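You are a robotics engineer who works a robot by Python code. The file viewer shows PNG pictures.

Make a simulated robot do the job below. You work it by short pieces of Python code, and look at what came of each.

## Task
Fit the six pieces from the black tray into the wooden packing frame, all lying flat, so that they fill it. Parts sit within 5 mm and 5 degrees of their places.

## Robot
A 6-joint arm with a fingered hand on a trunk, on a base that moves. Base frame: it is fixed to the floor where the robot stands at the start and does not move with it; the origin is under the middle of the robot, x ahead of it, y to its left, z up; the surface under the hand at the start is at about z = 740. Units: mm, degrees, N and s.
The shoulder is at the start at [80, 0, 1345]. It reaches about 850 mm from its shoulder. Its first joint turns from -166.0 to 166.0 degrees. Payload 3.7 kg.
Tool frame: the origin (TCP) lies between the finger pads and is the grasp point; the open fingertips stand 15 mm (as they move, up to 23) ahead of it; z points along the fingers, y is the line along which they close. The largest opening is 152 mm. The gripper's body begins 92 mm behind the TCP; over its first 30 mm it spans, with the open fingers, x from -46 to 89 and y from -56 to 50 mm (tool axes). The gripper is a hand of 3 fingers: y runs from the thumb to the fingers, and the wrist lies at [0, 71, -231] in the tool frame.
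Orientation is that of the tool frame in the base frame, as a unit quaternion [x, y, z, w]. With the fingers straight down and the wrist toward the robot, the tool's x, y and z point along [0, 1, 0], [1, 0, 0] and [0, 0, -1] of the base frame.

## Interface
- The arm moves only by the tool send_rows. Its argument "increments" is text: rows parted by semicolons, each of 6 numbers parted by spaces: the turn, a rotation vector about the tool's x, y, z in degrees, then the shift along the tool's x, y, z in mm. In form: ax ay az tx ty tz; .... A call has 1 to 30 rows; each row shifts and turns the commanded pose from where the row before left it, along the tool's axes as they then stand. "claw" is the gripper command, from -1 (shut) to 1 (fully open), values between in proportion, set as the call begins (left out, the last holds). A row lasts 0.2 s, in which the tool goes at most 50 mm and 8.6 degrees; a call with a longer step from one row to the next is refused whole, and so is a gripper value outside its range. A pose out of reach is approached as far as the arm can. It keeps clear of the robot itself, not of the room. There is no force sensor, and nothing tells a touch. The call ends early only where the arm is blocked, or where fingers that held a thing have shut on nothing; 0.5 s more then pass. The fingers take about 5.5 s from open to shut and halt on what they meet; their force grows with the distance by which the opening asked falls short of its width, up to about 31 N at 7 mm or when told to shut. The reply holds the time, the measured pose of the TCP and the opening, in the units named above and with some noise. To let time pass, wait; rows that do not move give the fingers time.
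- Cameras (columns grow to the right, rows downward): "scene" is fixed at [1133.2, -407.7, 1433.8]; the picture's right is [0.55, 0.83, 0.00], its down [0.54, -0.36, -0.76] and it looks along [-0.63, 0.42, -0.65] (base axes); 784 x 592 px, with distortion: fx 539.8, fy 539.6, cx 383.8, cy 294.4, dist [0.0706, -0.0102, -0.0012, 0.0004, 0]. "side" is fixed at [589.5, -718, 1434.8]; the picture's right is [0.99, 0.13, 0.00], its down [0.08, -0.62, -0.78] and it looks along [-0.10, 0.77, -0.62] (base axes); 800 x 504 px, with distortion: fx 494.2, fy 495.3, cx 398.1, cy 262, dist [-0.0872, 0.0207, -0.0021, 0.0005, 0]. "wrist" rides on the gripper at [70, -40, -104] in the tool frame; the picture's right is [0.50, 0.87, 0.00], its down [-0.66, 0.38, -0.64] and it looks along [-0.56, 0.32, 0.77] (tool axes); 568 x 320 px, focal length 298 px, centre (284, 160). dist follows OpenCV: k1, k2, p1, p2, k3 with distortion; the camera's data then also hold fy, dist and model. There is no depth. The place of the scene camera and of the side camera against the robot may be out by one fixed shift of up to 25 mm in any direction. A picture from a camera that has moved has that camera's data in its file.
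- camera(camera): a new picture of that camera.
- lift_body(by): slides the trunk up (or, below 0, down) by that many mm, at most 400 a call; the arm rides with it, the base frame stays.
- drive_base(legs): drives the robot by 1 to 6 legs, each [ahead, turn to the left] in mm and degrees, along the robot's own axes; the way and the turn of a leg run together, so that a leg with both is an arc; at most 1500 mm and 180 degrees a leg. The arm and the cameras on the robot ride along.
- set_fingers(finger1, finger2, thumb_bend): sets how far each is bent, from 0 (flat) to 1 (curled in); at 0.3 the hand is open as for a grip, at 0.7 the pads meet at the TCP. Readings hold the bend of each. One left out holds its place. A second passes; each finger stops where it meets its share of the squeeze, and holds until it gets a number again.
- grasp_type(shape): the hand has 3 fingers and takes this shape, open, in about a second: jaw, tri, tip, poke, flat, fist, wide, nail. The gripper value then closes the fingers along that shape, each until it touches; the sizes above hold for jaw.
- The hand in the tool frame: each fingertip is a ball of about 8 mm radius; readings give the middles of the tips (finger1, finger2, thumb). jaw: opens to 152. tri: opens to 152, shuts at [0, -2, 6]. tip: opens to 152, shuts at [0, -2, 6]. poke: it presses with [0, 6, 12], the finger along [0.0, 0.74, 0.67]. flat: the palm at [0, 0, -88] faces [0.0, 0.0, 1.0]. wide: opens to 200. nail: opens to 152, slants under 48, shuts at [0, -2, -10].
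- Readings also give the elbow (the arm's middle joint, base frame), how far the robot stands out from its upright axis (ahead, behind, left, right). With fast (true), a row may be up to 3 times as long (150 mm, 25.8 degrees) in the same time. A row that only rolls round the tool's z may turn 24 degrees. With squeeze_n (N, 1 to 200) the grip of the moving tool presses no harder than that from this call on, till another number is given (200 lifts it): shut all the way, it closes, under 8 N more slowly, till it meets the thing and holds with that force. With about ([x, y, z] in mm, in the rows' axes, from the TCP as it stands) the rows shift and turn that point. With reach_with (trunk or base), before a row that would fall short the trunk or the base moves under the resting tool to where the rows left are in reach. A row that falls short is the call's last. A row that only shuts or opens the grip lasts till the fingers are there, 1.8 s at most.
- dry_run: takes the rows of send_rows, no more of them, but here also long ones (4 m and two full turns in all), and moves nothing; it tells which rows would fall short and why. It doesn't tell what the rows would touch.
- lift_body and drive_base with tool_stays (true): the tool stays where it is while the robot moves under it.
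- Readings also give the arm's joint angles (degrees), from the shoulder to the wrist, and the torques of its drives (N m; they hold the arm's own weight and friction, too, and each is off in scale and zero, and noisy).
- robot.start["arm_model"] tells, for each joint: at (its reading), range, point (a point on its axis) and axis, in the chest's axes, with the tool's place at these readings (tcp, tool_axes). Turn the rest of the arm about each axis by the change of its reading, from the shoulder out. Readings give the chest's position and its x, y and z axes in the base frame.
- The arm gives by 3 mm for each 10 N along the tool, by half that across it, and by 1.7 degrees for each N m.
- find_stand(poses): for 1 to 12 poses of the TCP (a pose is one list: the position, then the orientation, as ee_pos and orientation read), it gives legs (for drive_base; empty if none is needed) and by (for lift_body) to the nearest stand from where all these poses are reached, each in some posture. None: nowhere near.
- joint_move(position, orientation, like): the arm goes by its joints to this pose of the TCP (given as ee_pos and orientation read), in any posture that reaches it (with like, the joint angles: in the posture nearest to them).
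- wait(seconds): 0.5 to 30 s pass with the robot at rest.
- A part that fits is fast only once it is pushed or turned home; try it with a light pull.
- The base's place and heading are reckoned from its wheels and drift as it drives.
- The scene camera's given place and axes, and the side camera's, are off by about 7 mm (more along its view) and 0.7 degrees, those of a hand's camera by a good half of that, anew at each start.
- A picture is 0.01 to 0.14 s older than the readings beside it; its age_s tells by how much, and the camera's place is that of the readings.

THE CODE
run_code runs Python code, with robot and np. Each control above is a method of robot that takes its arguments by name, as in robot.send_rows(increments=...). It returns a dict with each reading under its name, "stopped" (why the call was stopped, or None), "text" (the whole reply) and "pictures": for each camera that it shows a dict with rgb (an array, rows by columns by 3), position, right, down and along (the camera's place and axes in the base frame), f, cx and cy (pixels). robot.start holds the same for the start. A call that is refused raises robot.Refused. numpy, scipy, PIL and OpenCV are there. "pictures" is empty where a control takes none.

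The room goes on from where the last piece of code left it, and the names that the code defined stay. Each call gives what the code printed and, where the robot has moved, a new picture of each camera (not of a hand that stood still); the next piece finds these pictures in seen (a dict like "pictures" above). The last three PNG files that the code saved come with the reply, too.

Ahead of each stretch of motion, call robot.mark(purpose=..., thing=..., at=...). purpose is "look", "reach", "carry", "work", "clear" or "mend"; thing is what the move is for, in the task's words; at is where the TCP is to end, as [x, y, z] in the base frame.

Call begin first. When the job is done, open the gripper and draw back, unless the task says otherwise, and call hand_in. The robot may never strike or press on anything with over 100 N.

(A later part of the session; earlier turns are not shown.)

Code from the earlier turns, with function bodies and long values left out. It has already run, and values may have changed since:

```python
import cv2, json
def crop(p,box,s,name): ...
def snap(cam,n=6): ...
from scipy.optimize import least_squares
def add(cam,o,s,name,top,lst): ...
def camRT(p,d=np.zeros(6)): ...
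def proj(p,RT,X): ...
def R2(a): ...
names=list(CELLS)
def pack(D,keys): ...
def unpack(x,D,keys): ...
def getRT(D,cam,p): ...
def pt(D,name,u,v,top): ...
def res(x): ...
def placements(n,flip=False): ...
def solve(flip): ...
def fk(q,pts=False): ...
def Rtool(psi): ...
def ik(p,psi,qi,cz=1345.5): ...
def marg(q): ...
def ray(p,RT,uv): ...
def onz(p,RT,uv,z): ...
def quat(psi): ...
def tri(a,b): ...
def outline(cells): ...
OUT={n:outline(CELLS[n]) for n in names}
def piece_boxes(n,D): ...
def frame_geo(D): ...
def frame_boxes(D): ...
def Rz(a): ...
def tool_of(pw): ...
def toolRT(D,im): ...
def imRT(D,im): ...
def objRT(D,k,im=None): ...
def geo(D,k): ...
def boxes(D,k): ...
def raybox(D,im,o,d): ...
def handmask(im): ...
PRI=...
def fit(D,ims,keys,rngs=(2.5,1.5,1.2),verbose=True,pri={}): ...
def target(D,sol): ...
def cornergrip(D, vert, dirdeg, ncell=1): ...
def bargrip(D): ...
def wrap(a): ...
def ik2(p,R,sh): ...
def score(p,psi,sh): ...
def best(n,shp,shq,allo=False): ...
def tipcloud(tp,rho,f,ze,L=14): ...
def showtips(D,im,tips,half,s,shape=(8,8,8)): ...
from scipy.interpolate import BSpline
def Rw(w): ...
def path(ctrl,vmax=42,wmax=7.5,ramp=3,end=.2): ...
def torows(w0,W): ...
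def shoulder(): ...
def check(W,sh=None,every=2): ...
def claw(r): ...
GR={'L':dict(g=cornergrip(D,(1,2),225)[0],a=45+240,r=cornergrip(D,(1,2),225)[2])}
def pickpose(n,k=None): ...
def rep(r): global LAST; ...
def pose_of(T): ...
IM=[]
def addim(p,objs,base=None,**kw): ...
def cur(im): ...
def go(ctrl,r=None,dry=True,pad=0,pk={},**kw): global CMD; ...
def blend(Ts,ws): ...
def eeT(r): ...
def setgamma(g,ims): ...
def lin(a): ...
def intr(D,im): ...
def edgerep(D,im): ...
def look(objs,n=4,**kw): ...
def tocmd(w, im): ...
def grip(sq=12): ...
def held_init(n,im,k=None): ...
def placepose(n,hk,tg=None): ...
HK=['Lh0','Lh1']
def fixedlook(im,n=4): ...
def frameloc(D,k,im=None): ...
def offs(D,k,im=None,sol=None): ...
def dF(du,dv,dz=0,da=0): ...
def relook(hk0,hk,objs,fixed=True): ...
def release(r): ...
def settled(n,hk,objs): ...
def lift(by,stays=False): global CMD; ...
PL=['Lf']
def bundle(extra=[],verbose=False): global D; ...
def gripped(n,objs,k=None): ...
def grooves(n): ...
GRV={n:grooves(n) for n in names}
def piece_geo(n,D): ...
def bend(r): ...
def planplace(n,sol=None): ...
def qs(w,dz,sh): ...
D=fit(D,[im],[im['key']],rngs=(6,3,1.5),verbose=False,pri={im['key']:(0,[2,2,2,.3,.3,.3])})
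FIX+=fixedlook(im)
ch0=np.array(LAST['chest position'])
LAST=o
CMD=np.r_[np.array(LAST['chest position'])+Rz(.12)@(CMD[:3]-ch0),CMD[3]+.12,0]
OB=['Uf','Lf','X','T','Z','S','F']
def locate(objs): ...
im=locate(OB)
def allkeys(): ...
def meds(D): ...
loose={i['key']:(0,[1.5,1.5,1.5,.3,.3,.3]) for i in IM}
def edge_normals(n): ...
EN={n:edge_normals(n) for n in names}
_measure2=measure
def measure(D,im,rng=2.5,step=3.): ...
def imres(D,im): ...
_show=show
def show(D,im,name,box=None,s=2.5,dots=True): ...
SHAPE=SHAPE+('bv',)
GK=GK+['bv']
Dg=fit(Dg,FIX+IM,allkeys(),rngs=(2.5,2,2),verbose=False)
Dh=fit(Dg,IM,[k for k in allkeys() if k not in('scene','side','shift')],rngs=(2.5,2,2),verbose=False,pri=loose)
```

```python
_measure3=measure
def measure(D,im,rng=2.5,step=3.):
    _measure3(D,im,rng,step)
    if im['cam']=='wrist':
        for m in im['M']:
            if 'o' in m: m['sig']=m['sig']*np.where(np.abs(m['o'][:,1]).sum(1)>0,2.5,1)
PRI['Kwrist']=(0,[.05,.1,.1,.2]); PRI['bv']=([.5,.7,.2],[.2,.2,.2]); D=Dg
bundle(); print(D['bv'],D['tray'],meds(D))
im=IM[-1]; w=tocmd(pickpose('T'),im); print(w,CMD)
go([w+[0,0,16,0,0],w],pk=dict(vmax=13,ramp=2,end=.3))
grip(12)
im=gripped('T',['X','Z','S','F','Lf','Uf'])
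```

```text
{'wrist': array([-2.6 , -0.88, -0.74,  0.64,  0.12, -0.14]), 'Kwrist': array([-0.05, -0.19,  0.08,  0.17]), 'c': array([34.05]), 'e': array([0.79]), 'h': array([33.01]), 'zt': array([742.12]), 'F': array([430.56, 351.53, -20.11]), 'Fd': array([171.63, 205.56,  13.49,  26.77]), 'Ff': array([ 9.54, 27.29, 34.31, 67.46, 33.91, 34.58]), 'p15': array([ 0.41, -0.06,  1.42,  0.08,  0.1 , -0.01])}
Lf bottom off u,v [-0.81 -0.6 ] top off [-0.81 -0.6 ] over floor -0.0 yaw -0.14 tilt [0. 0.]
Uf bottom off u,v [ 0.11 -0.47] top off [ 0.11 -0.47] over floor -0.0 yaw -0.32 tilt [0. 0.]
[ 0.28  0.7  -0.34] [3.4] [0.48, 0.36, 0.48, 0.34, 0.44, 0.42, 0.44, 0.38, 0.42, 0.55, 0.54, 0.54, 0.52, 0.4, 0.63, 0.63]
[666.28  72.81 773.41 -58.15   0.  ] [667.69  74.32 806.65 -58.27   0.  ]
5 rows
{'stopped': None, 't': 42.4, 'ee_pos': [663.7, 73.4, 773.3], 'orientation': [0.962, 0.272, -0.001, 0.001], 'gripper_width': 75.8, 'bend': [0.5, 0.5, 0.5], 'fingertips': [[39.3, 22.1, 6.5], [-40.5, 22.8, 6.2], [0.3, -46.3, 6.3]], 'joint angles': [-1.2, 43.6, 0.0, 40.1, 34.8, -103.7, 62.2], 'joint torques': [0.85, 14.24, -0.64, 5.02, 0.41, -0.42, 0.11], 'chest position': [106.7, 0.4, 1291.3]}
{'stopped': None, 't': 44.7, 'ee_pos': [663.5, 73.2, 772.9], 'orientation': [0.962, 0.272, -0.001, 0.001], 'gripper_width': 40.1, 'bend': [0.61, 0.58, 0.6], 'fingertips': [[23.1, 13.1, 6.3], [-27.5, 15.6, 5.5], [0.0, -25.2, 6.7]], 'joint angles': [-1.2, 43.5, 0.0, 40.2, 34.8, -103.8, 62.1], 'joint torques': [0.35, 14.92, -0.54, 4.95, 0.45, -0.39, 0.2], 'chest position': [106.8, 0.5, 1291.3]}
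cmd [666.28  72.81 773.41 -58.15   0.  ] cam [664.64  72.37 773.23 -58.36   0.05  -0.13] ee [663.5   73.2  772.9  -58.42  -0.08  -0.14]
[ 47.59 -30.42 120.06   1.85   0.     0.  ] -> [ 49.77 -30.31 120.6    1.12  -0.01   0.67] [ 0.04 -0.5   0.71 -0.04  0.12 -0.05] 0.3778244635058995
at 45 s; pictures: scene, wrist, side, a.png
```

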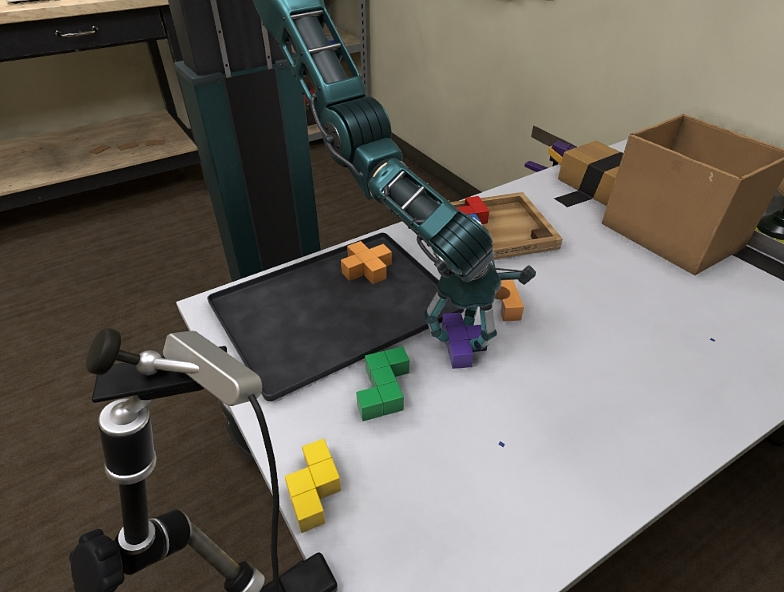

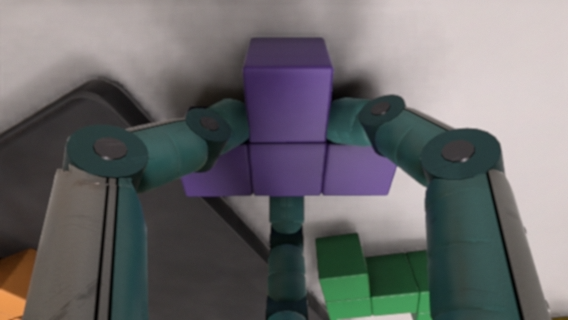

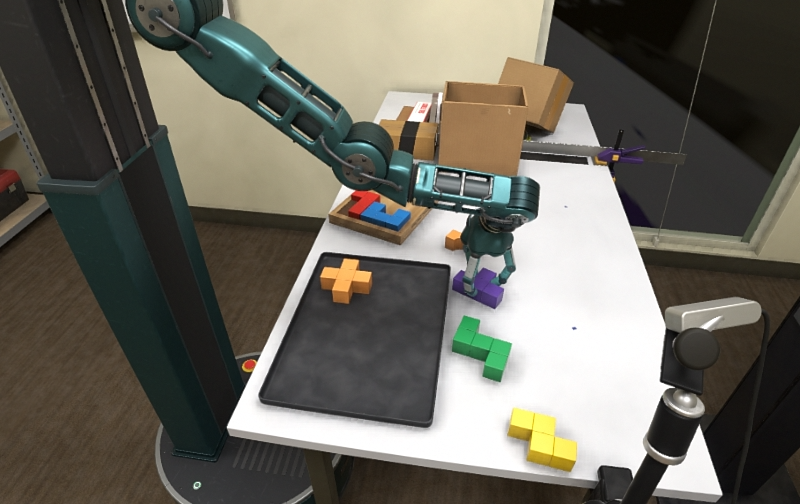

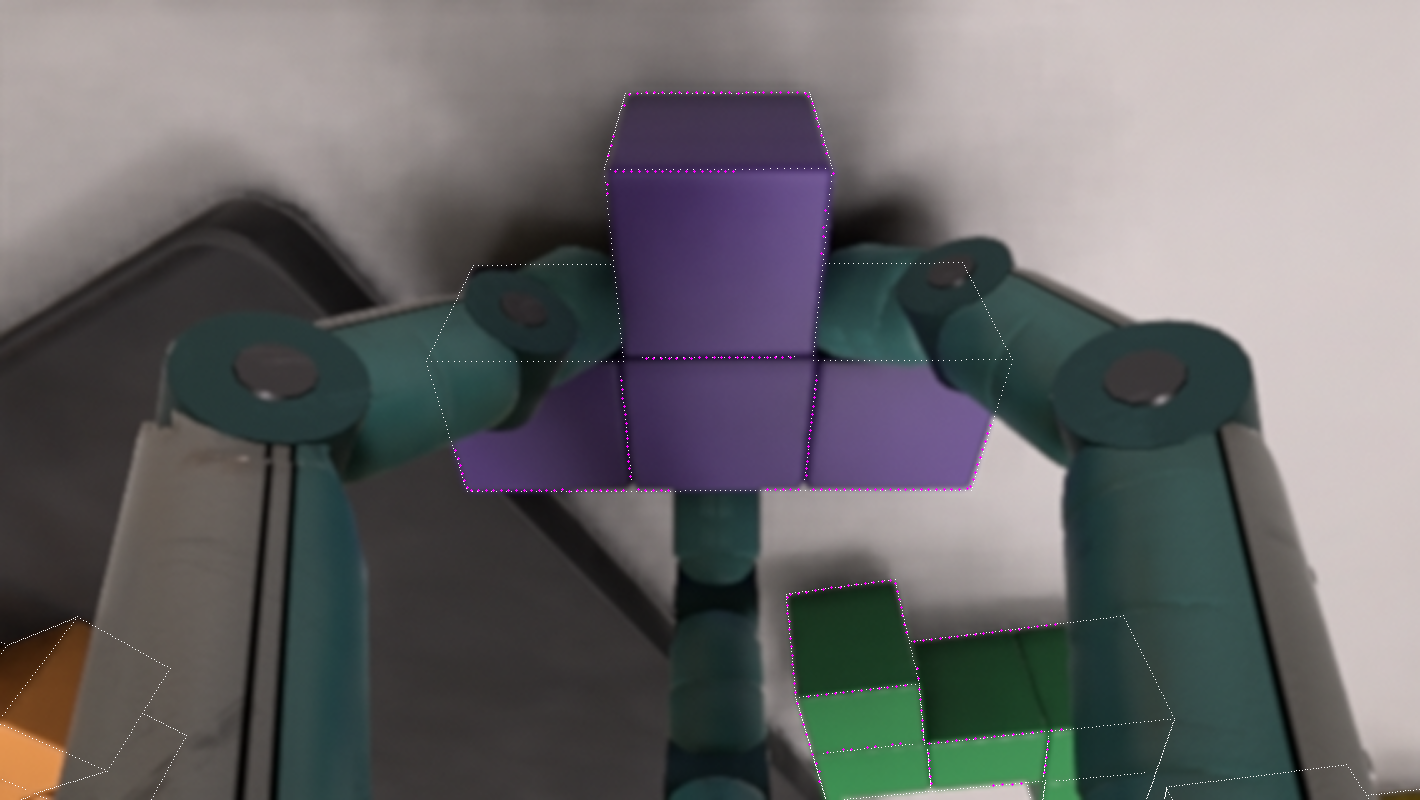

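```python
SH=shoulder(); print(SH)
def Rw(w):
    R=Rtool(w[3])
    if len(w)>4 and w[4]!=0:
        az=np.arctan2(w[1]-SH[1],w[0]-SH[0]); R=cv2.Rodrigues(np.radians(w[4])*np.array([np.sin(az),-np.cos(az),0]))[0]@R
    return R
def heldpts(hk):
    v=D[hk]; P=geo(D,hk).reshape(-1,3)@Rz(v[2]).T+[v[0],v[1],v[3]]; return np.unique(P.round(1),axis=0)@Rtool(90)
def optpath(pre,mid,post,P,zmin,j6=-112,sl=9,sh=None,skip=(.14,.86)):
    sh=shoulder() if sh is None else sh; pre=np.array(pre,float); post=np.array(post,float); mid=np.array(mid,float); n=len(pre)+len(mid)+len(post)
    kn=np.r_[0,0,np.linspace(0,1,n-1),1,1]; ts=np.linspace(0,1,45)
    def f(x):
        C=np.r_[pre,x.reshape(-1,5),post]; W=BSpline(kn,C,2)(ts); r=[]
        for t,w in zip(ts,W):
            R=Rw(w); q,s,el=ik2(w[:3],R,sh)
            r+=[4*max(0,j6-q[5]),2*max(0,sl-s),4*max(0,abs(q[6])-168),4*max(0,q[3]-143),2*max(0,zmin-(P@R[2]).min()-w[2])*(skip[0]<t<skip[1]),.05*w[4]]
        return np.r_[r,(np.diff(C,2,axis=0)*[.02,.02,.03,.1,.1]).ravel(),(np.diff(C,axis=0)*[.02,.02,.03,.03,.03]).ravel()]
    o=least_squares(f,mid.ravel(),max_nfev=60); return list(np.r_[pre,o.x.reshape(-1,5),post][1:])
w=placepose('T','Th0'); print(w); c0=CMD.copy()
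w=tocmd(w,IM[-1]); w[2]+=1.5
ctrl=optpath([c0,c0+[0,0,32,0,0]],[[665,130,835,-30,15],[640,220,850,10,28],[580,310,850,55,28],[490,395,840,105,15]],[w+[0,0,44,0,0],w+[0,0,27,0,0]],heldpts('Th0'),784,skip=(.2,.8))
print(np.array(ctrl)); W=path([CMD]+ctrl,vmax=30,wmax=7.5,ramp=4,end=.2); print(len(W)); 
if len(W)>30: W=path([CMD]+ctrl,vmax=36,wmax=8.3,ramp=2,end=.25); print(len(W))
check(W)
print([round((heldpts('Th0')@Rw(x)[2]).min()+x[2]) for x in W])
```

```text
[ 186.8     0.67 1291.28]
[424.25 433.79 783.56 129.29   0.  ]
[[666.28  72.81 805.41 -58.15   0.  ]
 [686.58 154.5  825.97 -31.95   5.52]
 [676.52 252.14 828.78  10.33  15.29]
 [616.99 341.75 827.79  59.1   14.79]
 [522.38 411.05 826.93 103.09   5.44]
 [424.4  434.64 828.55 129.6    0.  ]
 [424.4  434.64 811.55 129.6    0.  ]]
31
26
[666.  74. 782. -58.   0.] [  -1.   43.   43.   35. -106.   63.] slack 20 marg 9 elbow [ 445.    7. 1066.]
[675. 109. 815. -46.   2.] [  -6.   46.   45.   34. -112.   59.] slack 23 marg 3 elbow [ 454.   29. 1077.]
[683. 155. 824. -30.   6.] [ -12.   50.   38.   28. -112.   46.] slack 14 marg 3 elbow [ 465.   59. 1100.]
[682. 195. 827. -14.  10.] [ -17.   53.   35.   22. -112.   33.] slack 10 marg 3 elbow [ 466.   87. 1111.]
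[677. 231. 828.   2.  13.] [ -22.   53.   34.   15. -112.   21.] slack 9 marg 3 elbow [ 459.  112. 1115.]
[665. 265. 828.  18.  15.] [ -28.   54.   33.    7. -112.   10.] slack 9 marg 3 elbow [ 449.  138. 1117.]
[647. 297. 828.  35.  15.] [ -33.   54.   33.   -1. -112.   -2.] slack 9 marg 3 elbow [ 435.  162. 1118.]
[625. 326. 828.  51.  14.] [ -38.   54.   34.   -9. -112.  -13.] slack 9 marg 3 elbow [ 418.  184. 1117.]
[597. 354. 828.  67.  13.] [ -44.   53.   34.  -16. -111.  -24.] slack 9 marg 4 elbow [ 399.  205. 1115.]
[565. 380. 827.  83.  10.] [ -50.   53.   33.  -23. -110.  -35.] slack 9 marg 5 elbow [ 377.  225. 1115.]
[526. 403. 827. 100.   6.] [ -56.   52.   36.  -29. -110.  -47.] slack 11 marg 5 elbow [ 351.  239. 1107.]
[476. 422. 828. 116.   3.] [ -62.   48.   44.  -34. -111.  -60.] slack 21 marg 4 elbow [ 316.  244. 1087.]
[428. 434. 819. 129.   0.] [ -68.   44.   49.  -37. -111.  -69.] slack 29 marg 4 elbow [ 285.  244. 1070.]
[424. 435. 812. 130.   0.] [ -68.   44.   47.  -37. -109.  -68.] slack 26 marg 6 elbow [ 283.  245. 1070.]
[750, 769, 780, 784, 786, 787, 787, 786, 786, 785, 785, 785, 786, 786, 787, 787, 787, 788, 789, 790, 791, 792, 794, 794, 787, 780]
at 45 s; pictures: none, as the robot has not moved
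```

```python
robot.mark(purpose='carry',thing='purple T piece',at=[float(a) for a in w[:3]])
go(ctrl,pk=dict(vmax=32,wmax=8,ramp=3,end=.2))
im,FL=relook('Th0','Th1',['Lf','Uf','X','Z','S','F'])
FIX+=FL; bundle(); offs(D,'Th1',im); print(D['b1'])
show(D,FL[0],'b.png',(415,165,575,275),7); show(D,FL[1],'c.png',(315,150,455,245),8)
```

```text
28 rows
{'stopped': None, 't': 50.8, 'ee_pos': [423.9, 435.0, 812.8], 'orientation': [-0.338, 0.941, -0.001, -0.001], 'gripper_width': 40.4, 'bend': [0.61, 0.58, 0.6], 'fingertips': [[22.0, 12.5, 6.3], [-27.5, 15.6, 5.5], [-0.2, -26.1, 5.6]], 'joint angles': [-68.3, 44.6, 0.0, 46.5, -36.5, -109.2, -67.9], 'joint torques': [0.88, 15.18, -0.47, 5.71, -0.5, -0.33, 0.26], 'chest position': [106.8, 0.8, 1291.3]}
cmd [424.4  434.64 811.55 129.6    0.  ] cam [423.9  433.37 812.57 129.51   0.02   0.26] ee [423.9  435.   812.8  129.52   0.07   0.15]
Th1 bottom off u,v [-0.12  1.35] top off [-0.24  1.46] over floor 28.0 yaw -0.19 tilt [-0.22  0.18]
Th1 bottom off u,v [-0.07  1.32] top off [-0.18  1.42] over floor 28.1 yaw -0.18 tilt [-0.18  0.17]
Th1 [ 49.55 -30.63 120.41   0.96   0.1    0.25] p17 [-1.64  0.58 -0.44 -0.04 -0.44 -0.12] tool [424.27 435.12 811.76 129.31   0.34  -0.19]
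{'wrist': array([-1.95, -0.86, -0.8 ,  0.62,  0.07, -0.16]), 'Kwrist': array([-0.04, -0.15,  0.09,  0.15]), 'c': array([34.04]), 'e': array([0.8]), 'h': array([33.03]), 'zt': array([742.23]), 'F': array([430.8 , 351.08, -20.11]), 'Fd': array([171.65, 205.5 ,  13.46,  26.75]), 'Ff': array([ 9.5 , 27.04, 34.2 , 67.59, 33.91, 34.41]), 'p17': array([-0.47,  0.22, -0.5 , -0.06, -0.41, -0.08])}
Lf bottom off u,v [-0.78 -0.57] top off [-0.78 -0.57] over floor -0.0 yaw -0.13 tilt [0. 0.]
Uf bottom off u,v [ 0.15 -0.43] top off [ 0.15 -0.43] over floor -0.0 yaw -0.31 tilt [0. 0.]
Th1 bottom off u,v [-0.14  1.31] top off [-0.26  1.43] over floor 28.0 yaw -0.14 tilt [-0.21  0.19]
[ 0.48  0.68 -0.11]
at 51 s; pictures: scene, wrist, side, a.png, b.png, c.png
```

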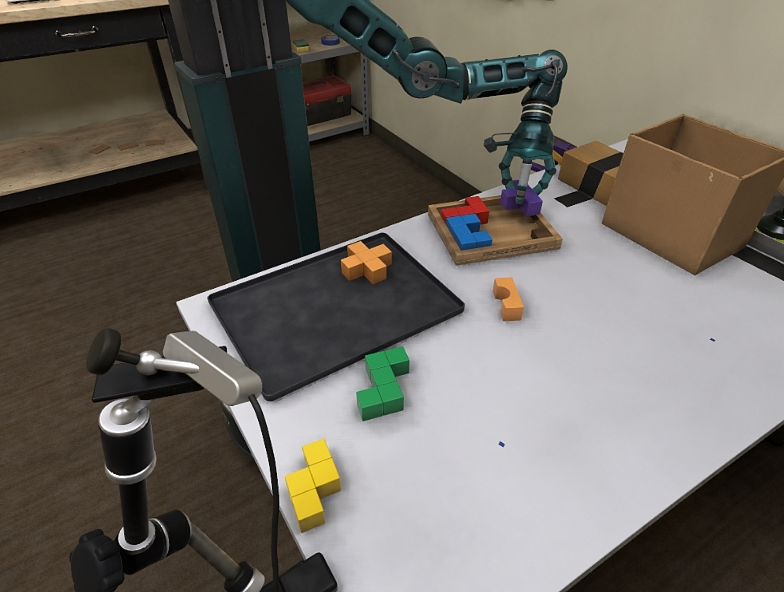

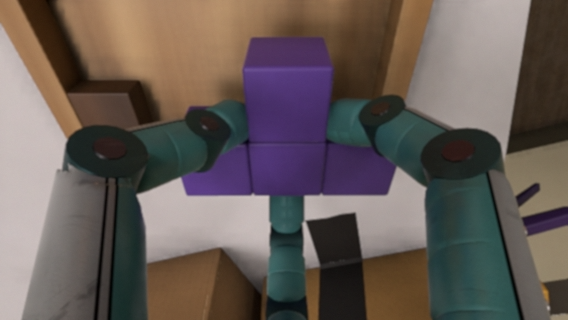

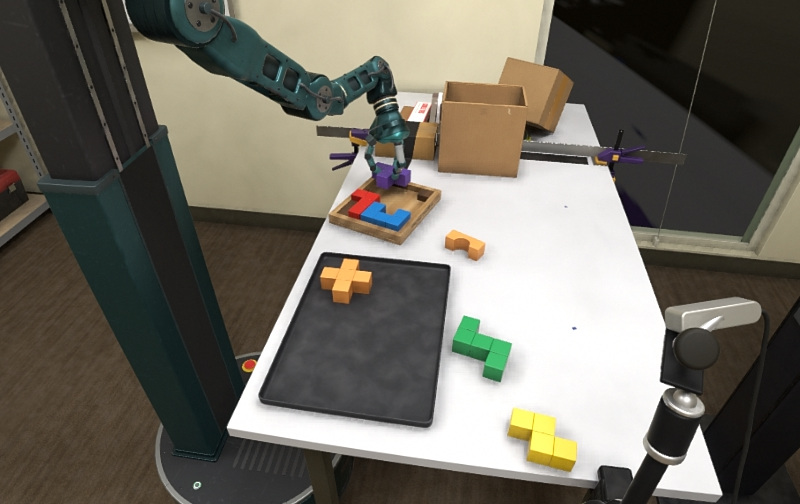

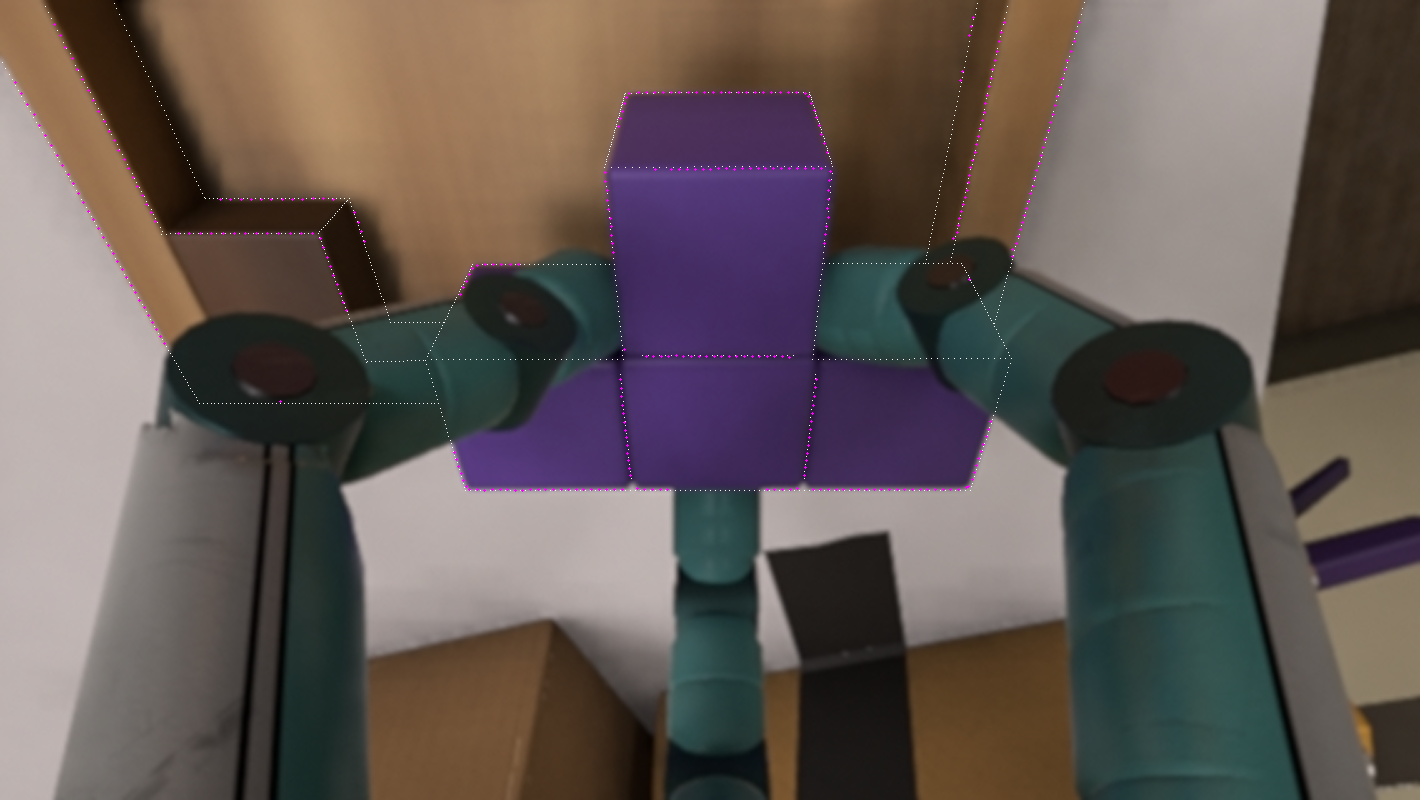

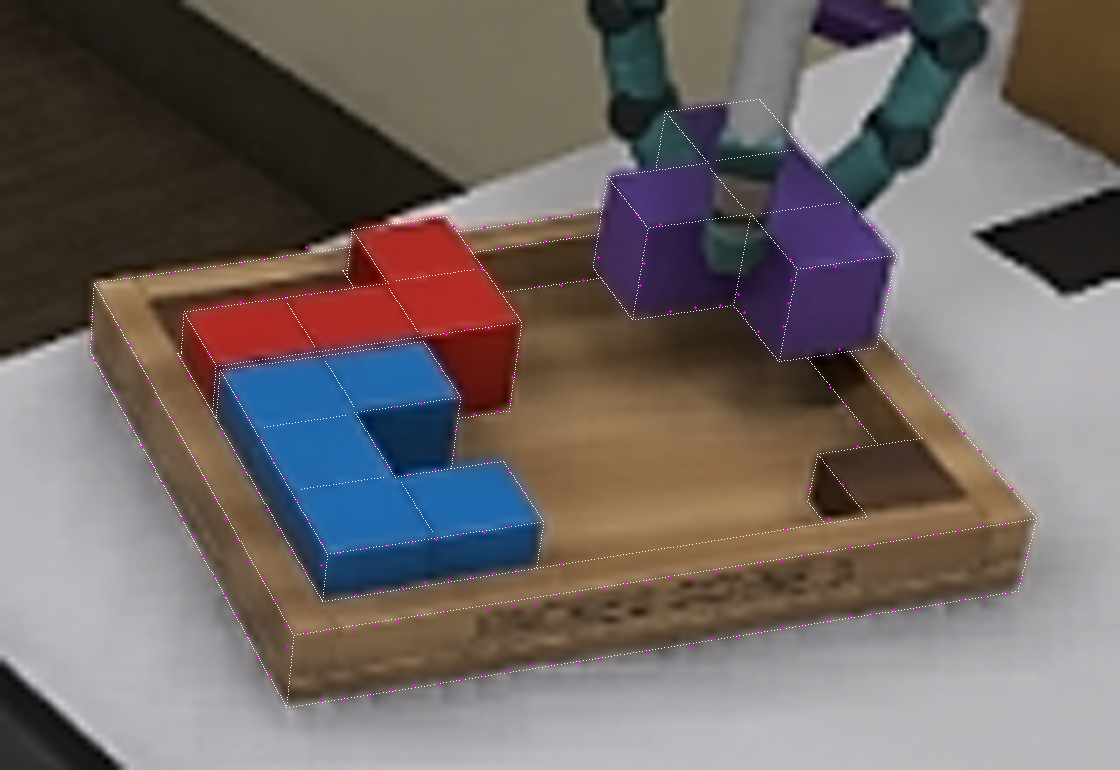

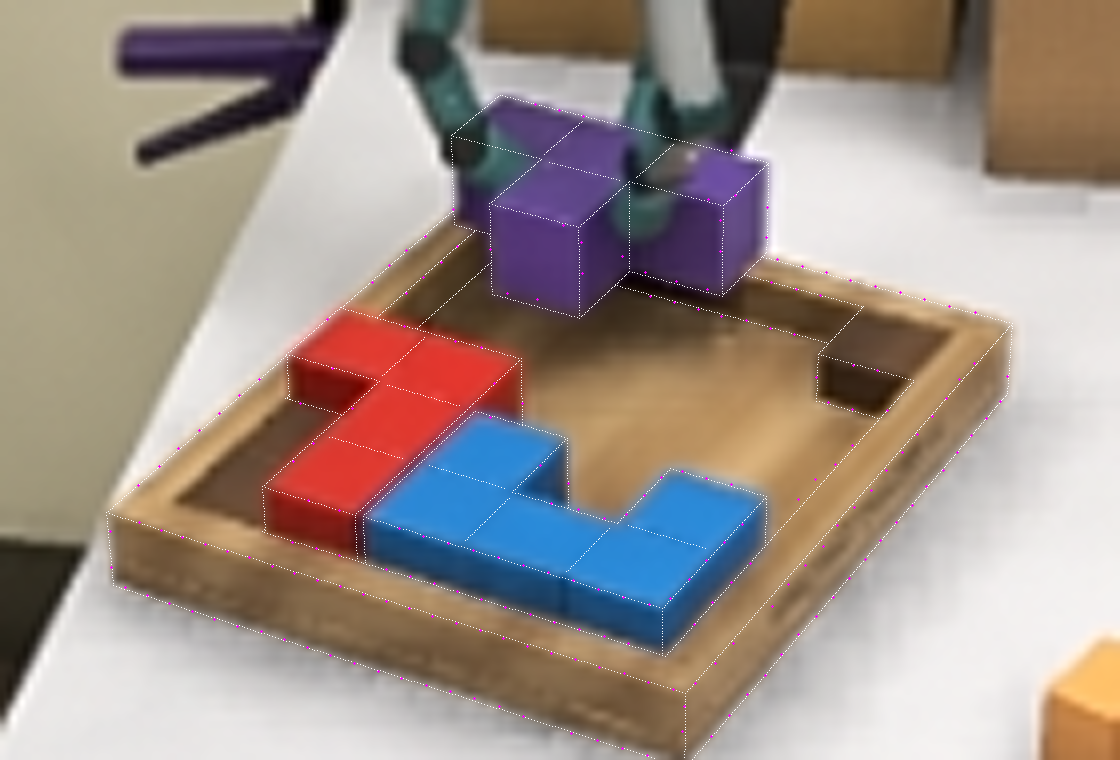

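```python
c0=CMD.copy()
go([c0+dF(.15,-1.3,-2,.1),c0+dF(.15,-1.3,-8,.1),c0+dF(.15,-1.3,-16,.1),c0+dF(.15,-.85,-27.8,.1)],pk=dict(vmax=5.5,ramp=2,end=.4))
im,FL=relook('Th1','Th2',['Lf','Uf','X','Z','S','F'])
```

```text
7 rows
{'stopped': None, 't': 52.7, 'ee_pos': [424.6, 433.3, 783.4], 'orientation': [-0.337, 0.941, -0.001, -0.001], 'gripper_width': 39.5, 'bend': [0.61, 0.58, 0.6], 'fingertips': [[23.1, 13.1, 5.9], [-26.6, 15.8, 6.3], [-0.5, -26.1, 6.1]], 'joint angles': [-68.1, 46.2, 0.0, 36.9, -35.1, -102.6, -63.1], 'joint torques': [0.25, 14.8, -0.53, 4.22, -0.47, -0.03, 0.34], 'chest position': [106.3, 0.3, 1291.4]}
cmd [424.25 433.79 783.75 129.7    0.  ] cam [425.27 433.84 784.32 129.4    0.04   0.12] ee [424.6  433.3  783.4  129.41   0.07   0.15]
Th2 bottom off u,v [1.31 1.01] top off [1.34 0.51] over floor -0.3 yaw -0.30 tilt [ 0.06 -0.87]
Th2 bottom off u,v [1.32 0.93] top off [1.35 0.48] over floor -0.2 yaw -0.29 tilt [ 0.06 -0.77]
Th2 [ 49.06 -30.26 120.3    0.92   0.41  -0.45] p18 [ 0.31 -0.39 -0.18  0.21 -0.16 -0.12] tool [426.24 433.17 783.63 129.3   -0.03  -0.18]
at 53 s; pictures: scene, wrist, side, a.png
```

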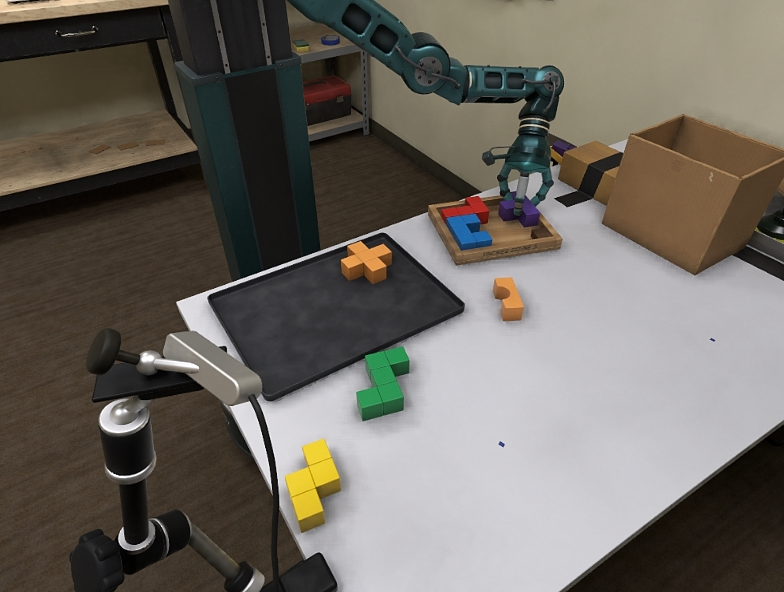

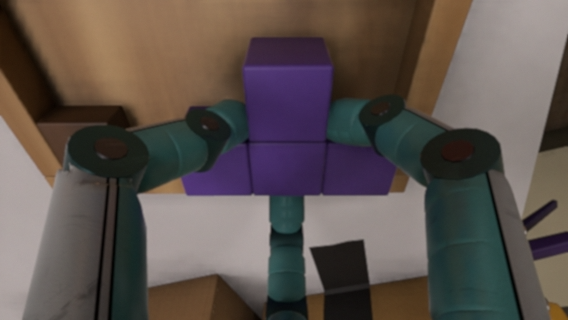

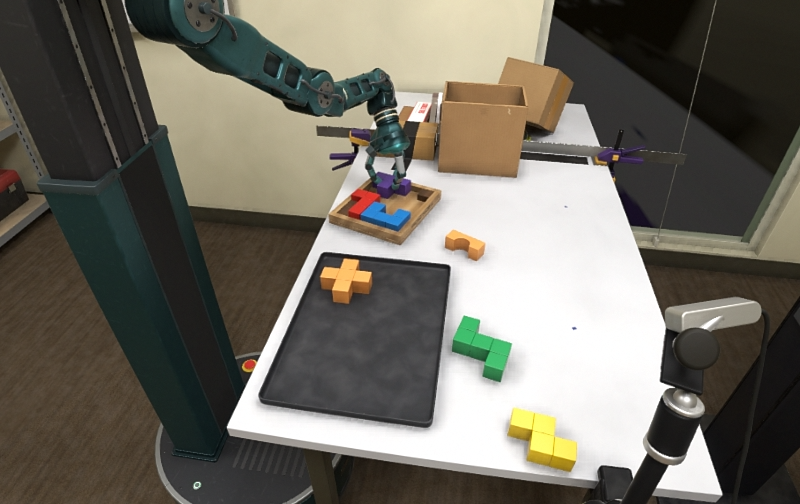

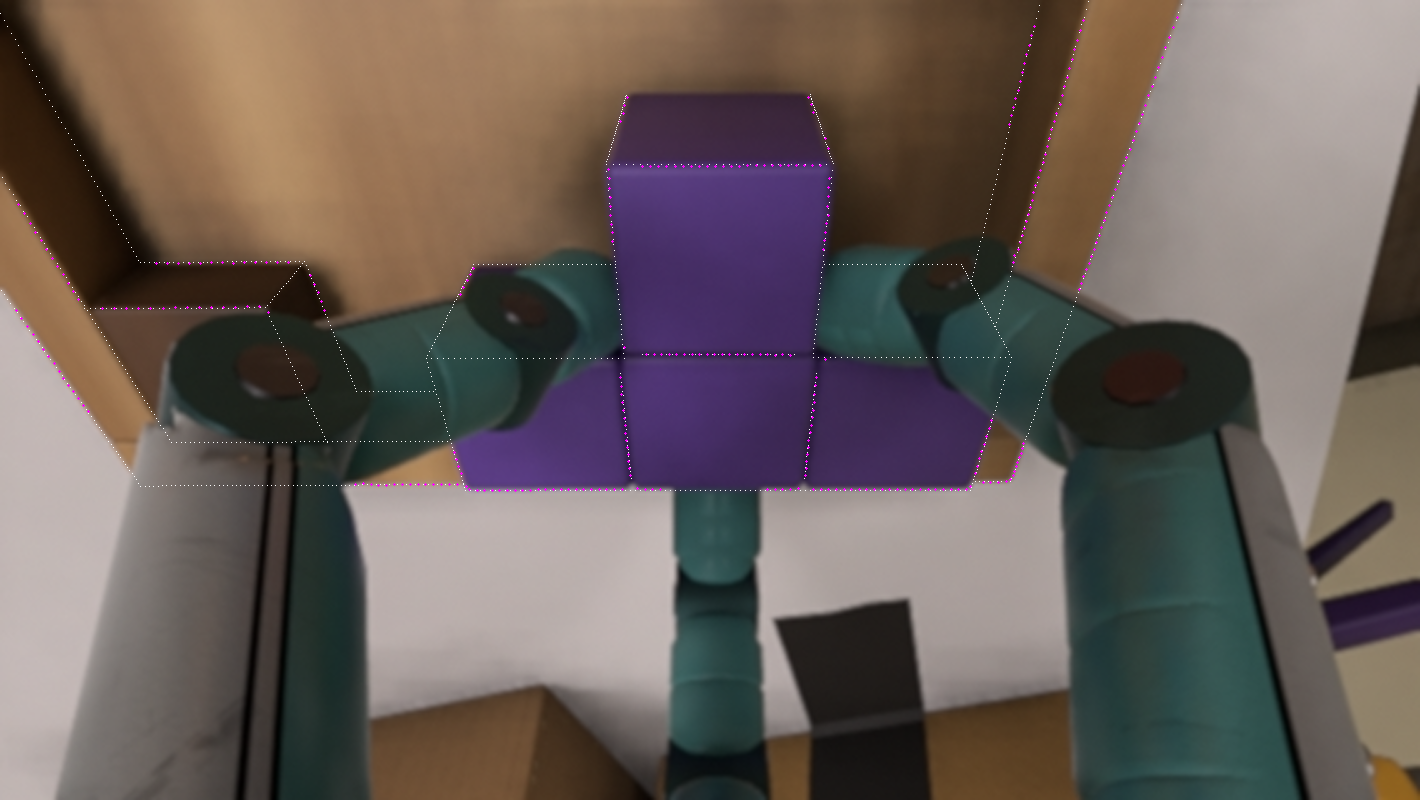

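```python
FIX+=FL
c0=CMD.copy()
go([c0+dF(-1.2,0,0,.15)],pk=dict(vmax=.7,ramp=1,end=1))
im,FL=relook('Th2','Th3',['Lf','Uf','X','Z','S','F'],fixed=False)
```

```text
2 rows
{'stopped': None, 't': 53.6, 'ee_pos': [424.8, 434.7, 784.4], 'orientation': [-0.337, 0.941, -0.001, 0.0], 'gripper_width': 40.2, 'bend': [0.61, 0.58, 0.6], 'fingertips': [[23.1, 13.1, 5.9], [-26.6, 15.8, 6.3], [-0.5, -26.1, 6.1]], 'joint angles': [-68.2, 46.3, 0.0, 36.9, -35.1, -102.6, -63.0], 'joint torques': [-0.36, 16.01, -1.16, 4.3, -0.3, -0.18, 0.22], 'chest position': [106.6, 0.4, 1291.3]}
cmd [423.12 434.21 783.75 129.85   0.  ] cam [425.43 433.49 784.02 129.45   0.01   0.22] ee [424.8  434.7  784.4  129.41   0.11   0.04]
Th3 bottom off u,v [0.65 1.09] top off [0.68 0.6 ] over floor -0.2 yaw -0.22 tilt [ 0.06 -0.85]
Th3 [ 49.09 -30.25 120.38   0.92   0.52  -0.48] p19 [ 0.08 -0.47 -0.4   0.19 -0.22 -0.22] tool [425.62 433.56 783.61 129.28   0.03  -0.21]
at 54 s; pictures: scene, wrist, side, a.png
```

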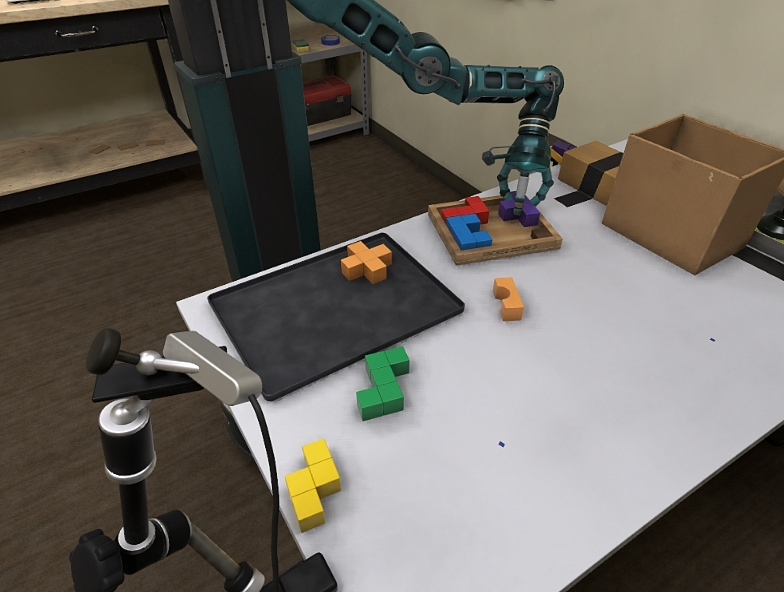

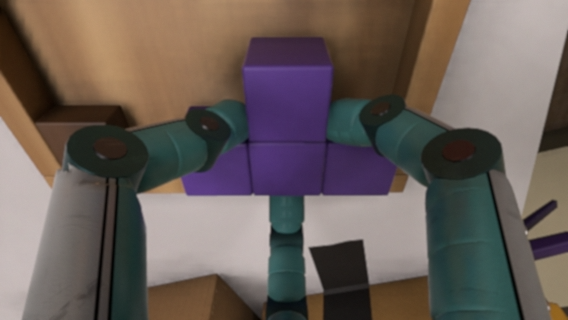

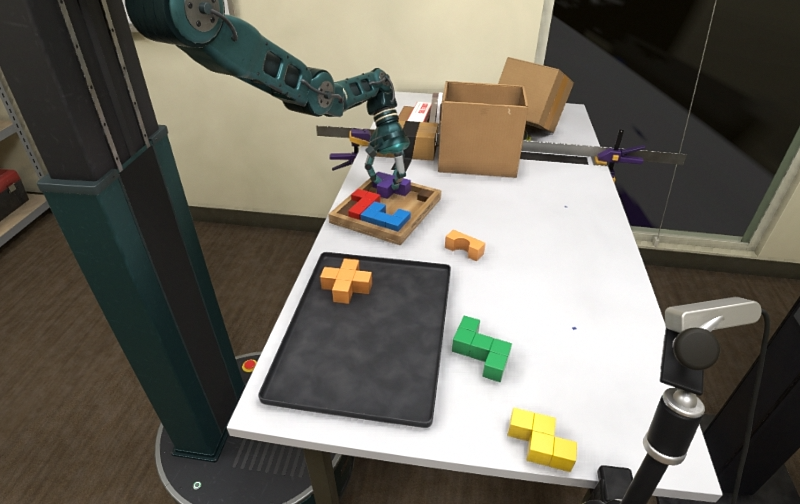

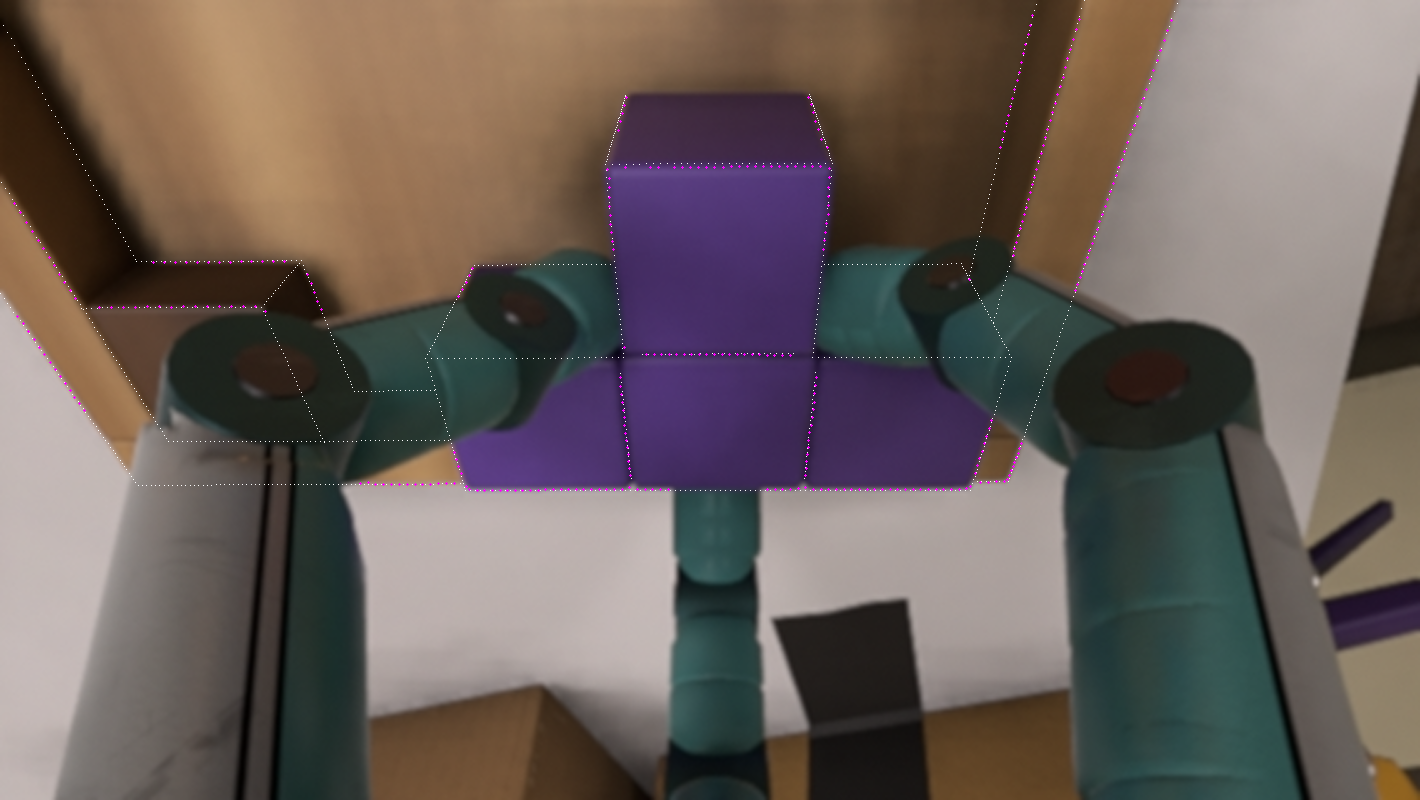

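```python
go([CMD+dF(-.6,0,0,0)],pk=dict(vmax=.7,ramp=1,end=1))
robot.mark(purpose='clear',thing='purple T piece',at=[float(a) for a in CMD[:3]+[0,0,30]])
release(38)
im=settled('T','Th3',['Lf','Uf','X','Z','S','F']); PL.append('Tf')
RB=7
XO=[(cornergrip(D,(1,1),225,2),(0,2,3)),(cornergrip(D,(1,2),135,2),(1,5,3)),(cornergrip(D,(2,1),315,2),(3,2,6)),(cornergrip(D,(2,2),45,2),(2,5,6))]
def qs(w,dz,sh): q,sl,el=ik2(w[:3]+[0,0,dz],Rw(w),np.array(sh,float)); return '[%3.0f %4.0f %4.0f s%3.0f e%4.0f]'%(q[3],q[5],q[6],sl,el[2])
for i,((g,a,r),sol) in enumerate(XO):
    for k in range(3):
        GR['X']=dict(g=g,a=a+120*k); a1=pickpose('X'); a2=planplace('X',sol)
        print(i,k,round(r),round(a1[3]),round(a2[3]),*[qs(w_,dz,shoulder()) for w_ in(a1,a2) for dz in(0,48)])
```

```text
1 rows
{'stopped': None, 't': 54.3, 'ee_pos': [422.4, 433.8, 784.3], 'orientation': [-0.337, 0.941, -0.001, 0.0], 'gripper_width': 39.9, 'bend': [0.61, 0.58, 0.6], 'fingertips': [[23.1, 13.1, 5.9], [-26.6, 15.8, 6.3], [-0.5, -26.1, 6.1]], 'joint angles': [-68.3, 46.0, 0.0, 37.5, -35.2, -103.0, -63.1], 'joint torques': [0.35, 14.82, -0.41, 4.04, -0.36, -0.54, 0.15], 'chest position': [106.6, 0.7, 1291.3]}
{'stopped': None, 't': 55.8, 'ee_pos': [424.6, 433.7, 783.7], 'orientation': [-0.337, 0.941, -0.001, -0.001], 'gripper_width': 63.6, 'bend': [0.54, 0.51, 0.54], 'fingertips': [[33.6, 19.5, 6.0], [-38.1, 22.0, 6.1], [-0.4, -38.3, 5.4]], 'joint angles': [-68.2, 46.1, 0.0, 37.1, -35.1, -102.7, -63.1], 'joint torques': [0.34, 15.8, -0.36, 4.21, -0.56, -0.41, 0.17], 'chest position': [106.6, 0.8, 1291.3]}
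cmd [422.56 434.41 783.75 129.85   0.  ] cam [424.67 432.57 783.4  129.4    0.13   0.34] ee [424.6  433.7  783.7  129.41   0.07   0.15]
Tf bottom off u,v [-0.82  0.44] top off [-0.82  0.44] over floor -0.0 yaw -0.28 tilt [0. 0.]
[425.11 433.43 782.5  129.4    0.1    0.14] 0.48652370379780646
0 0 48 44 25 [111 -146  -38 s204 e 950] [119 -155  -49 s236 e 951] [ 14 -109   24 s-20 e1138] [ 14 -113   25 s -0 e1160]
0 1 48 164 145 [130  -79 -137 s279 e 961] [139  -89 -143 s319 e 957] [ 53  -94  -87 s 35 e1044] [ 64 -102  -94 s 57 e1043]
0 2 48 -76 -95 [121 -116   92 s242 e 949] [129 -124  101 s277 e 948] [ 76  -70  140 s 86 e 998] [ 84  -78  144 s110 e1002]
1 0 48 -46 25 [116 -135   66 s221 e 948] [124 -143   77 s254 e 949] [ 14 -109   24 s-20 e1138] [ 14 -113   25 s -0 e1160]
1 1 48 74 145 [117 -132  -72 s225 e 948] [125 -139  -83 s259 e 949] [ 53  -94  -87 s 35 e1044] [ 64 -102  -94 s 57 e1043]
1 2 48 -166 -95 [132  -67  174 s289 e 967] [141  -79  175 s330 e 963] [ 76  -70  140 s 86 e 998] [ 84  -78  144 s110 e1002]
2 0 48 134 25 [128 -101 -107 s271 e 957] [137 -109 -115 s310 e 954] [ 14 -109   24 s-20 e1138] [ 14 -113   25 s -0 e1160]
2 1 48 -106 145 [129  -96  112 s276 e 959] [138 -105  120 s315 e 955] [ 53  -94  -87 s 35 e1044] [ 64 -102  -94 s 57 e1043]
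2 2 48 14 -95 [114 -151    5 s214 e 949] [122 -162    7 s247 e 950] [ 76  -70  140 s 86 e 998] [ 84  -78  144 s110 e1002]
3 0 48 -136 25 [132  -79  133 s291 e 969] [142  -89  139 s333 e 964] [ 14 -109   24 s-20 e1138] [ 14 -113   25 s -0 e1160]
3 1 48 -16 145 [116 -147   36 s222 e 948] [124 -156   47 s256 e 949] [ 53  -94  -87 s 35 e1044] [ 64 -102  -94 s 57 e1043]
3 2 48 104 -95 [125 -116  -90 s258 e 952] [133 -124 -100 s295 e 950] [ 76  -70  140 s 86 e 998] [ 84  -78  144 s110 e1002]
at 56 s; pictures: scene, wrist, side, b.png
```

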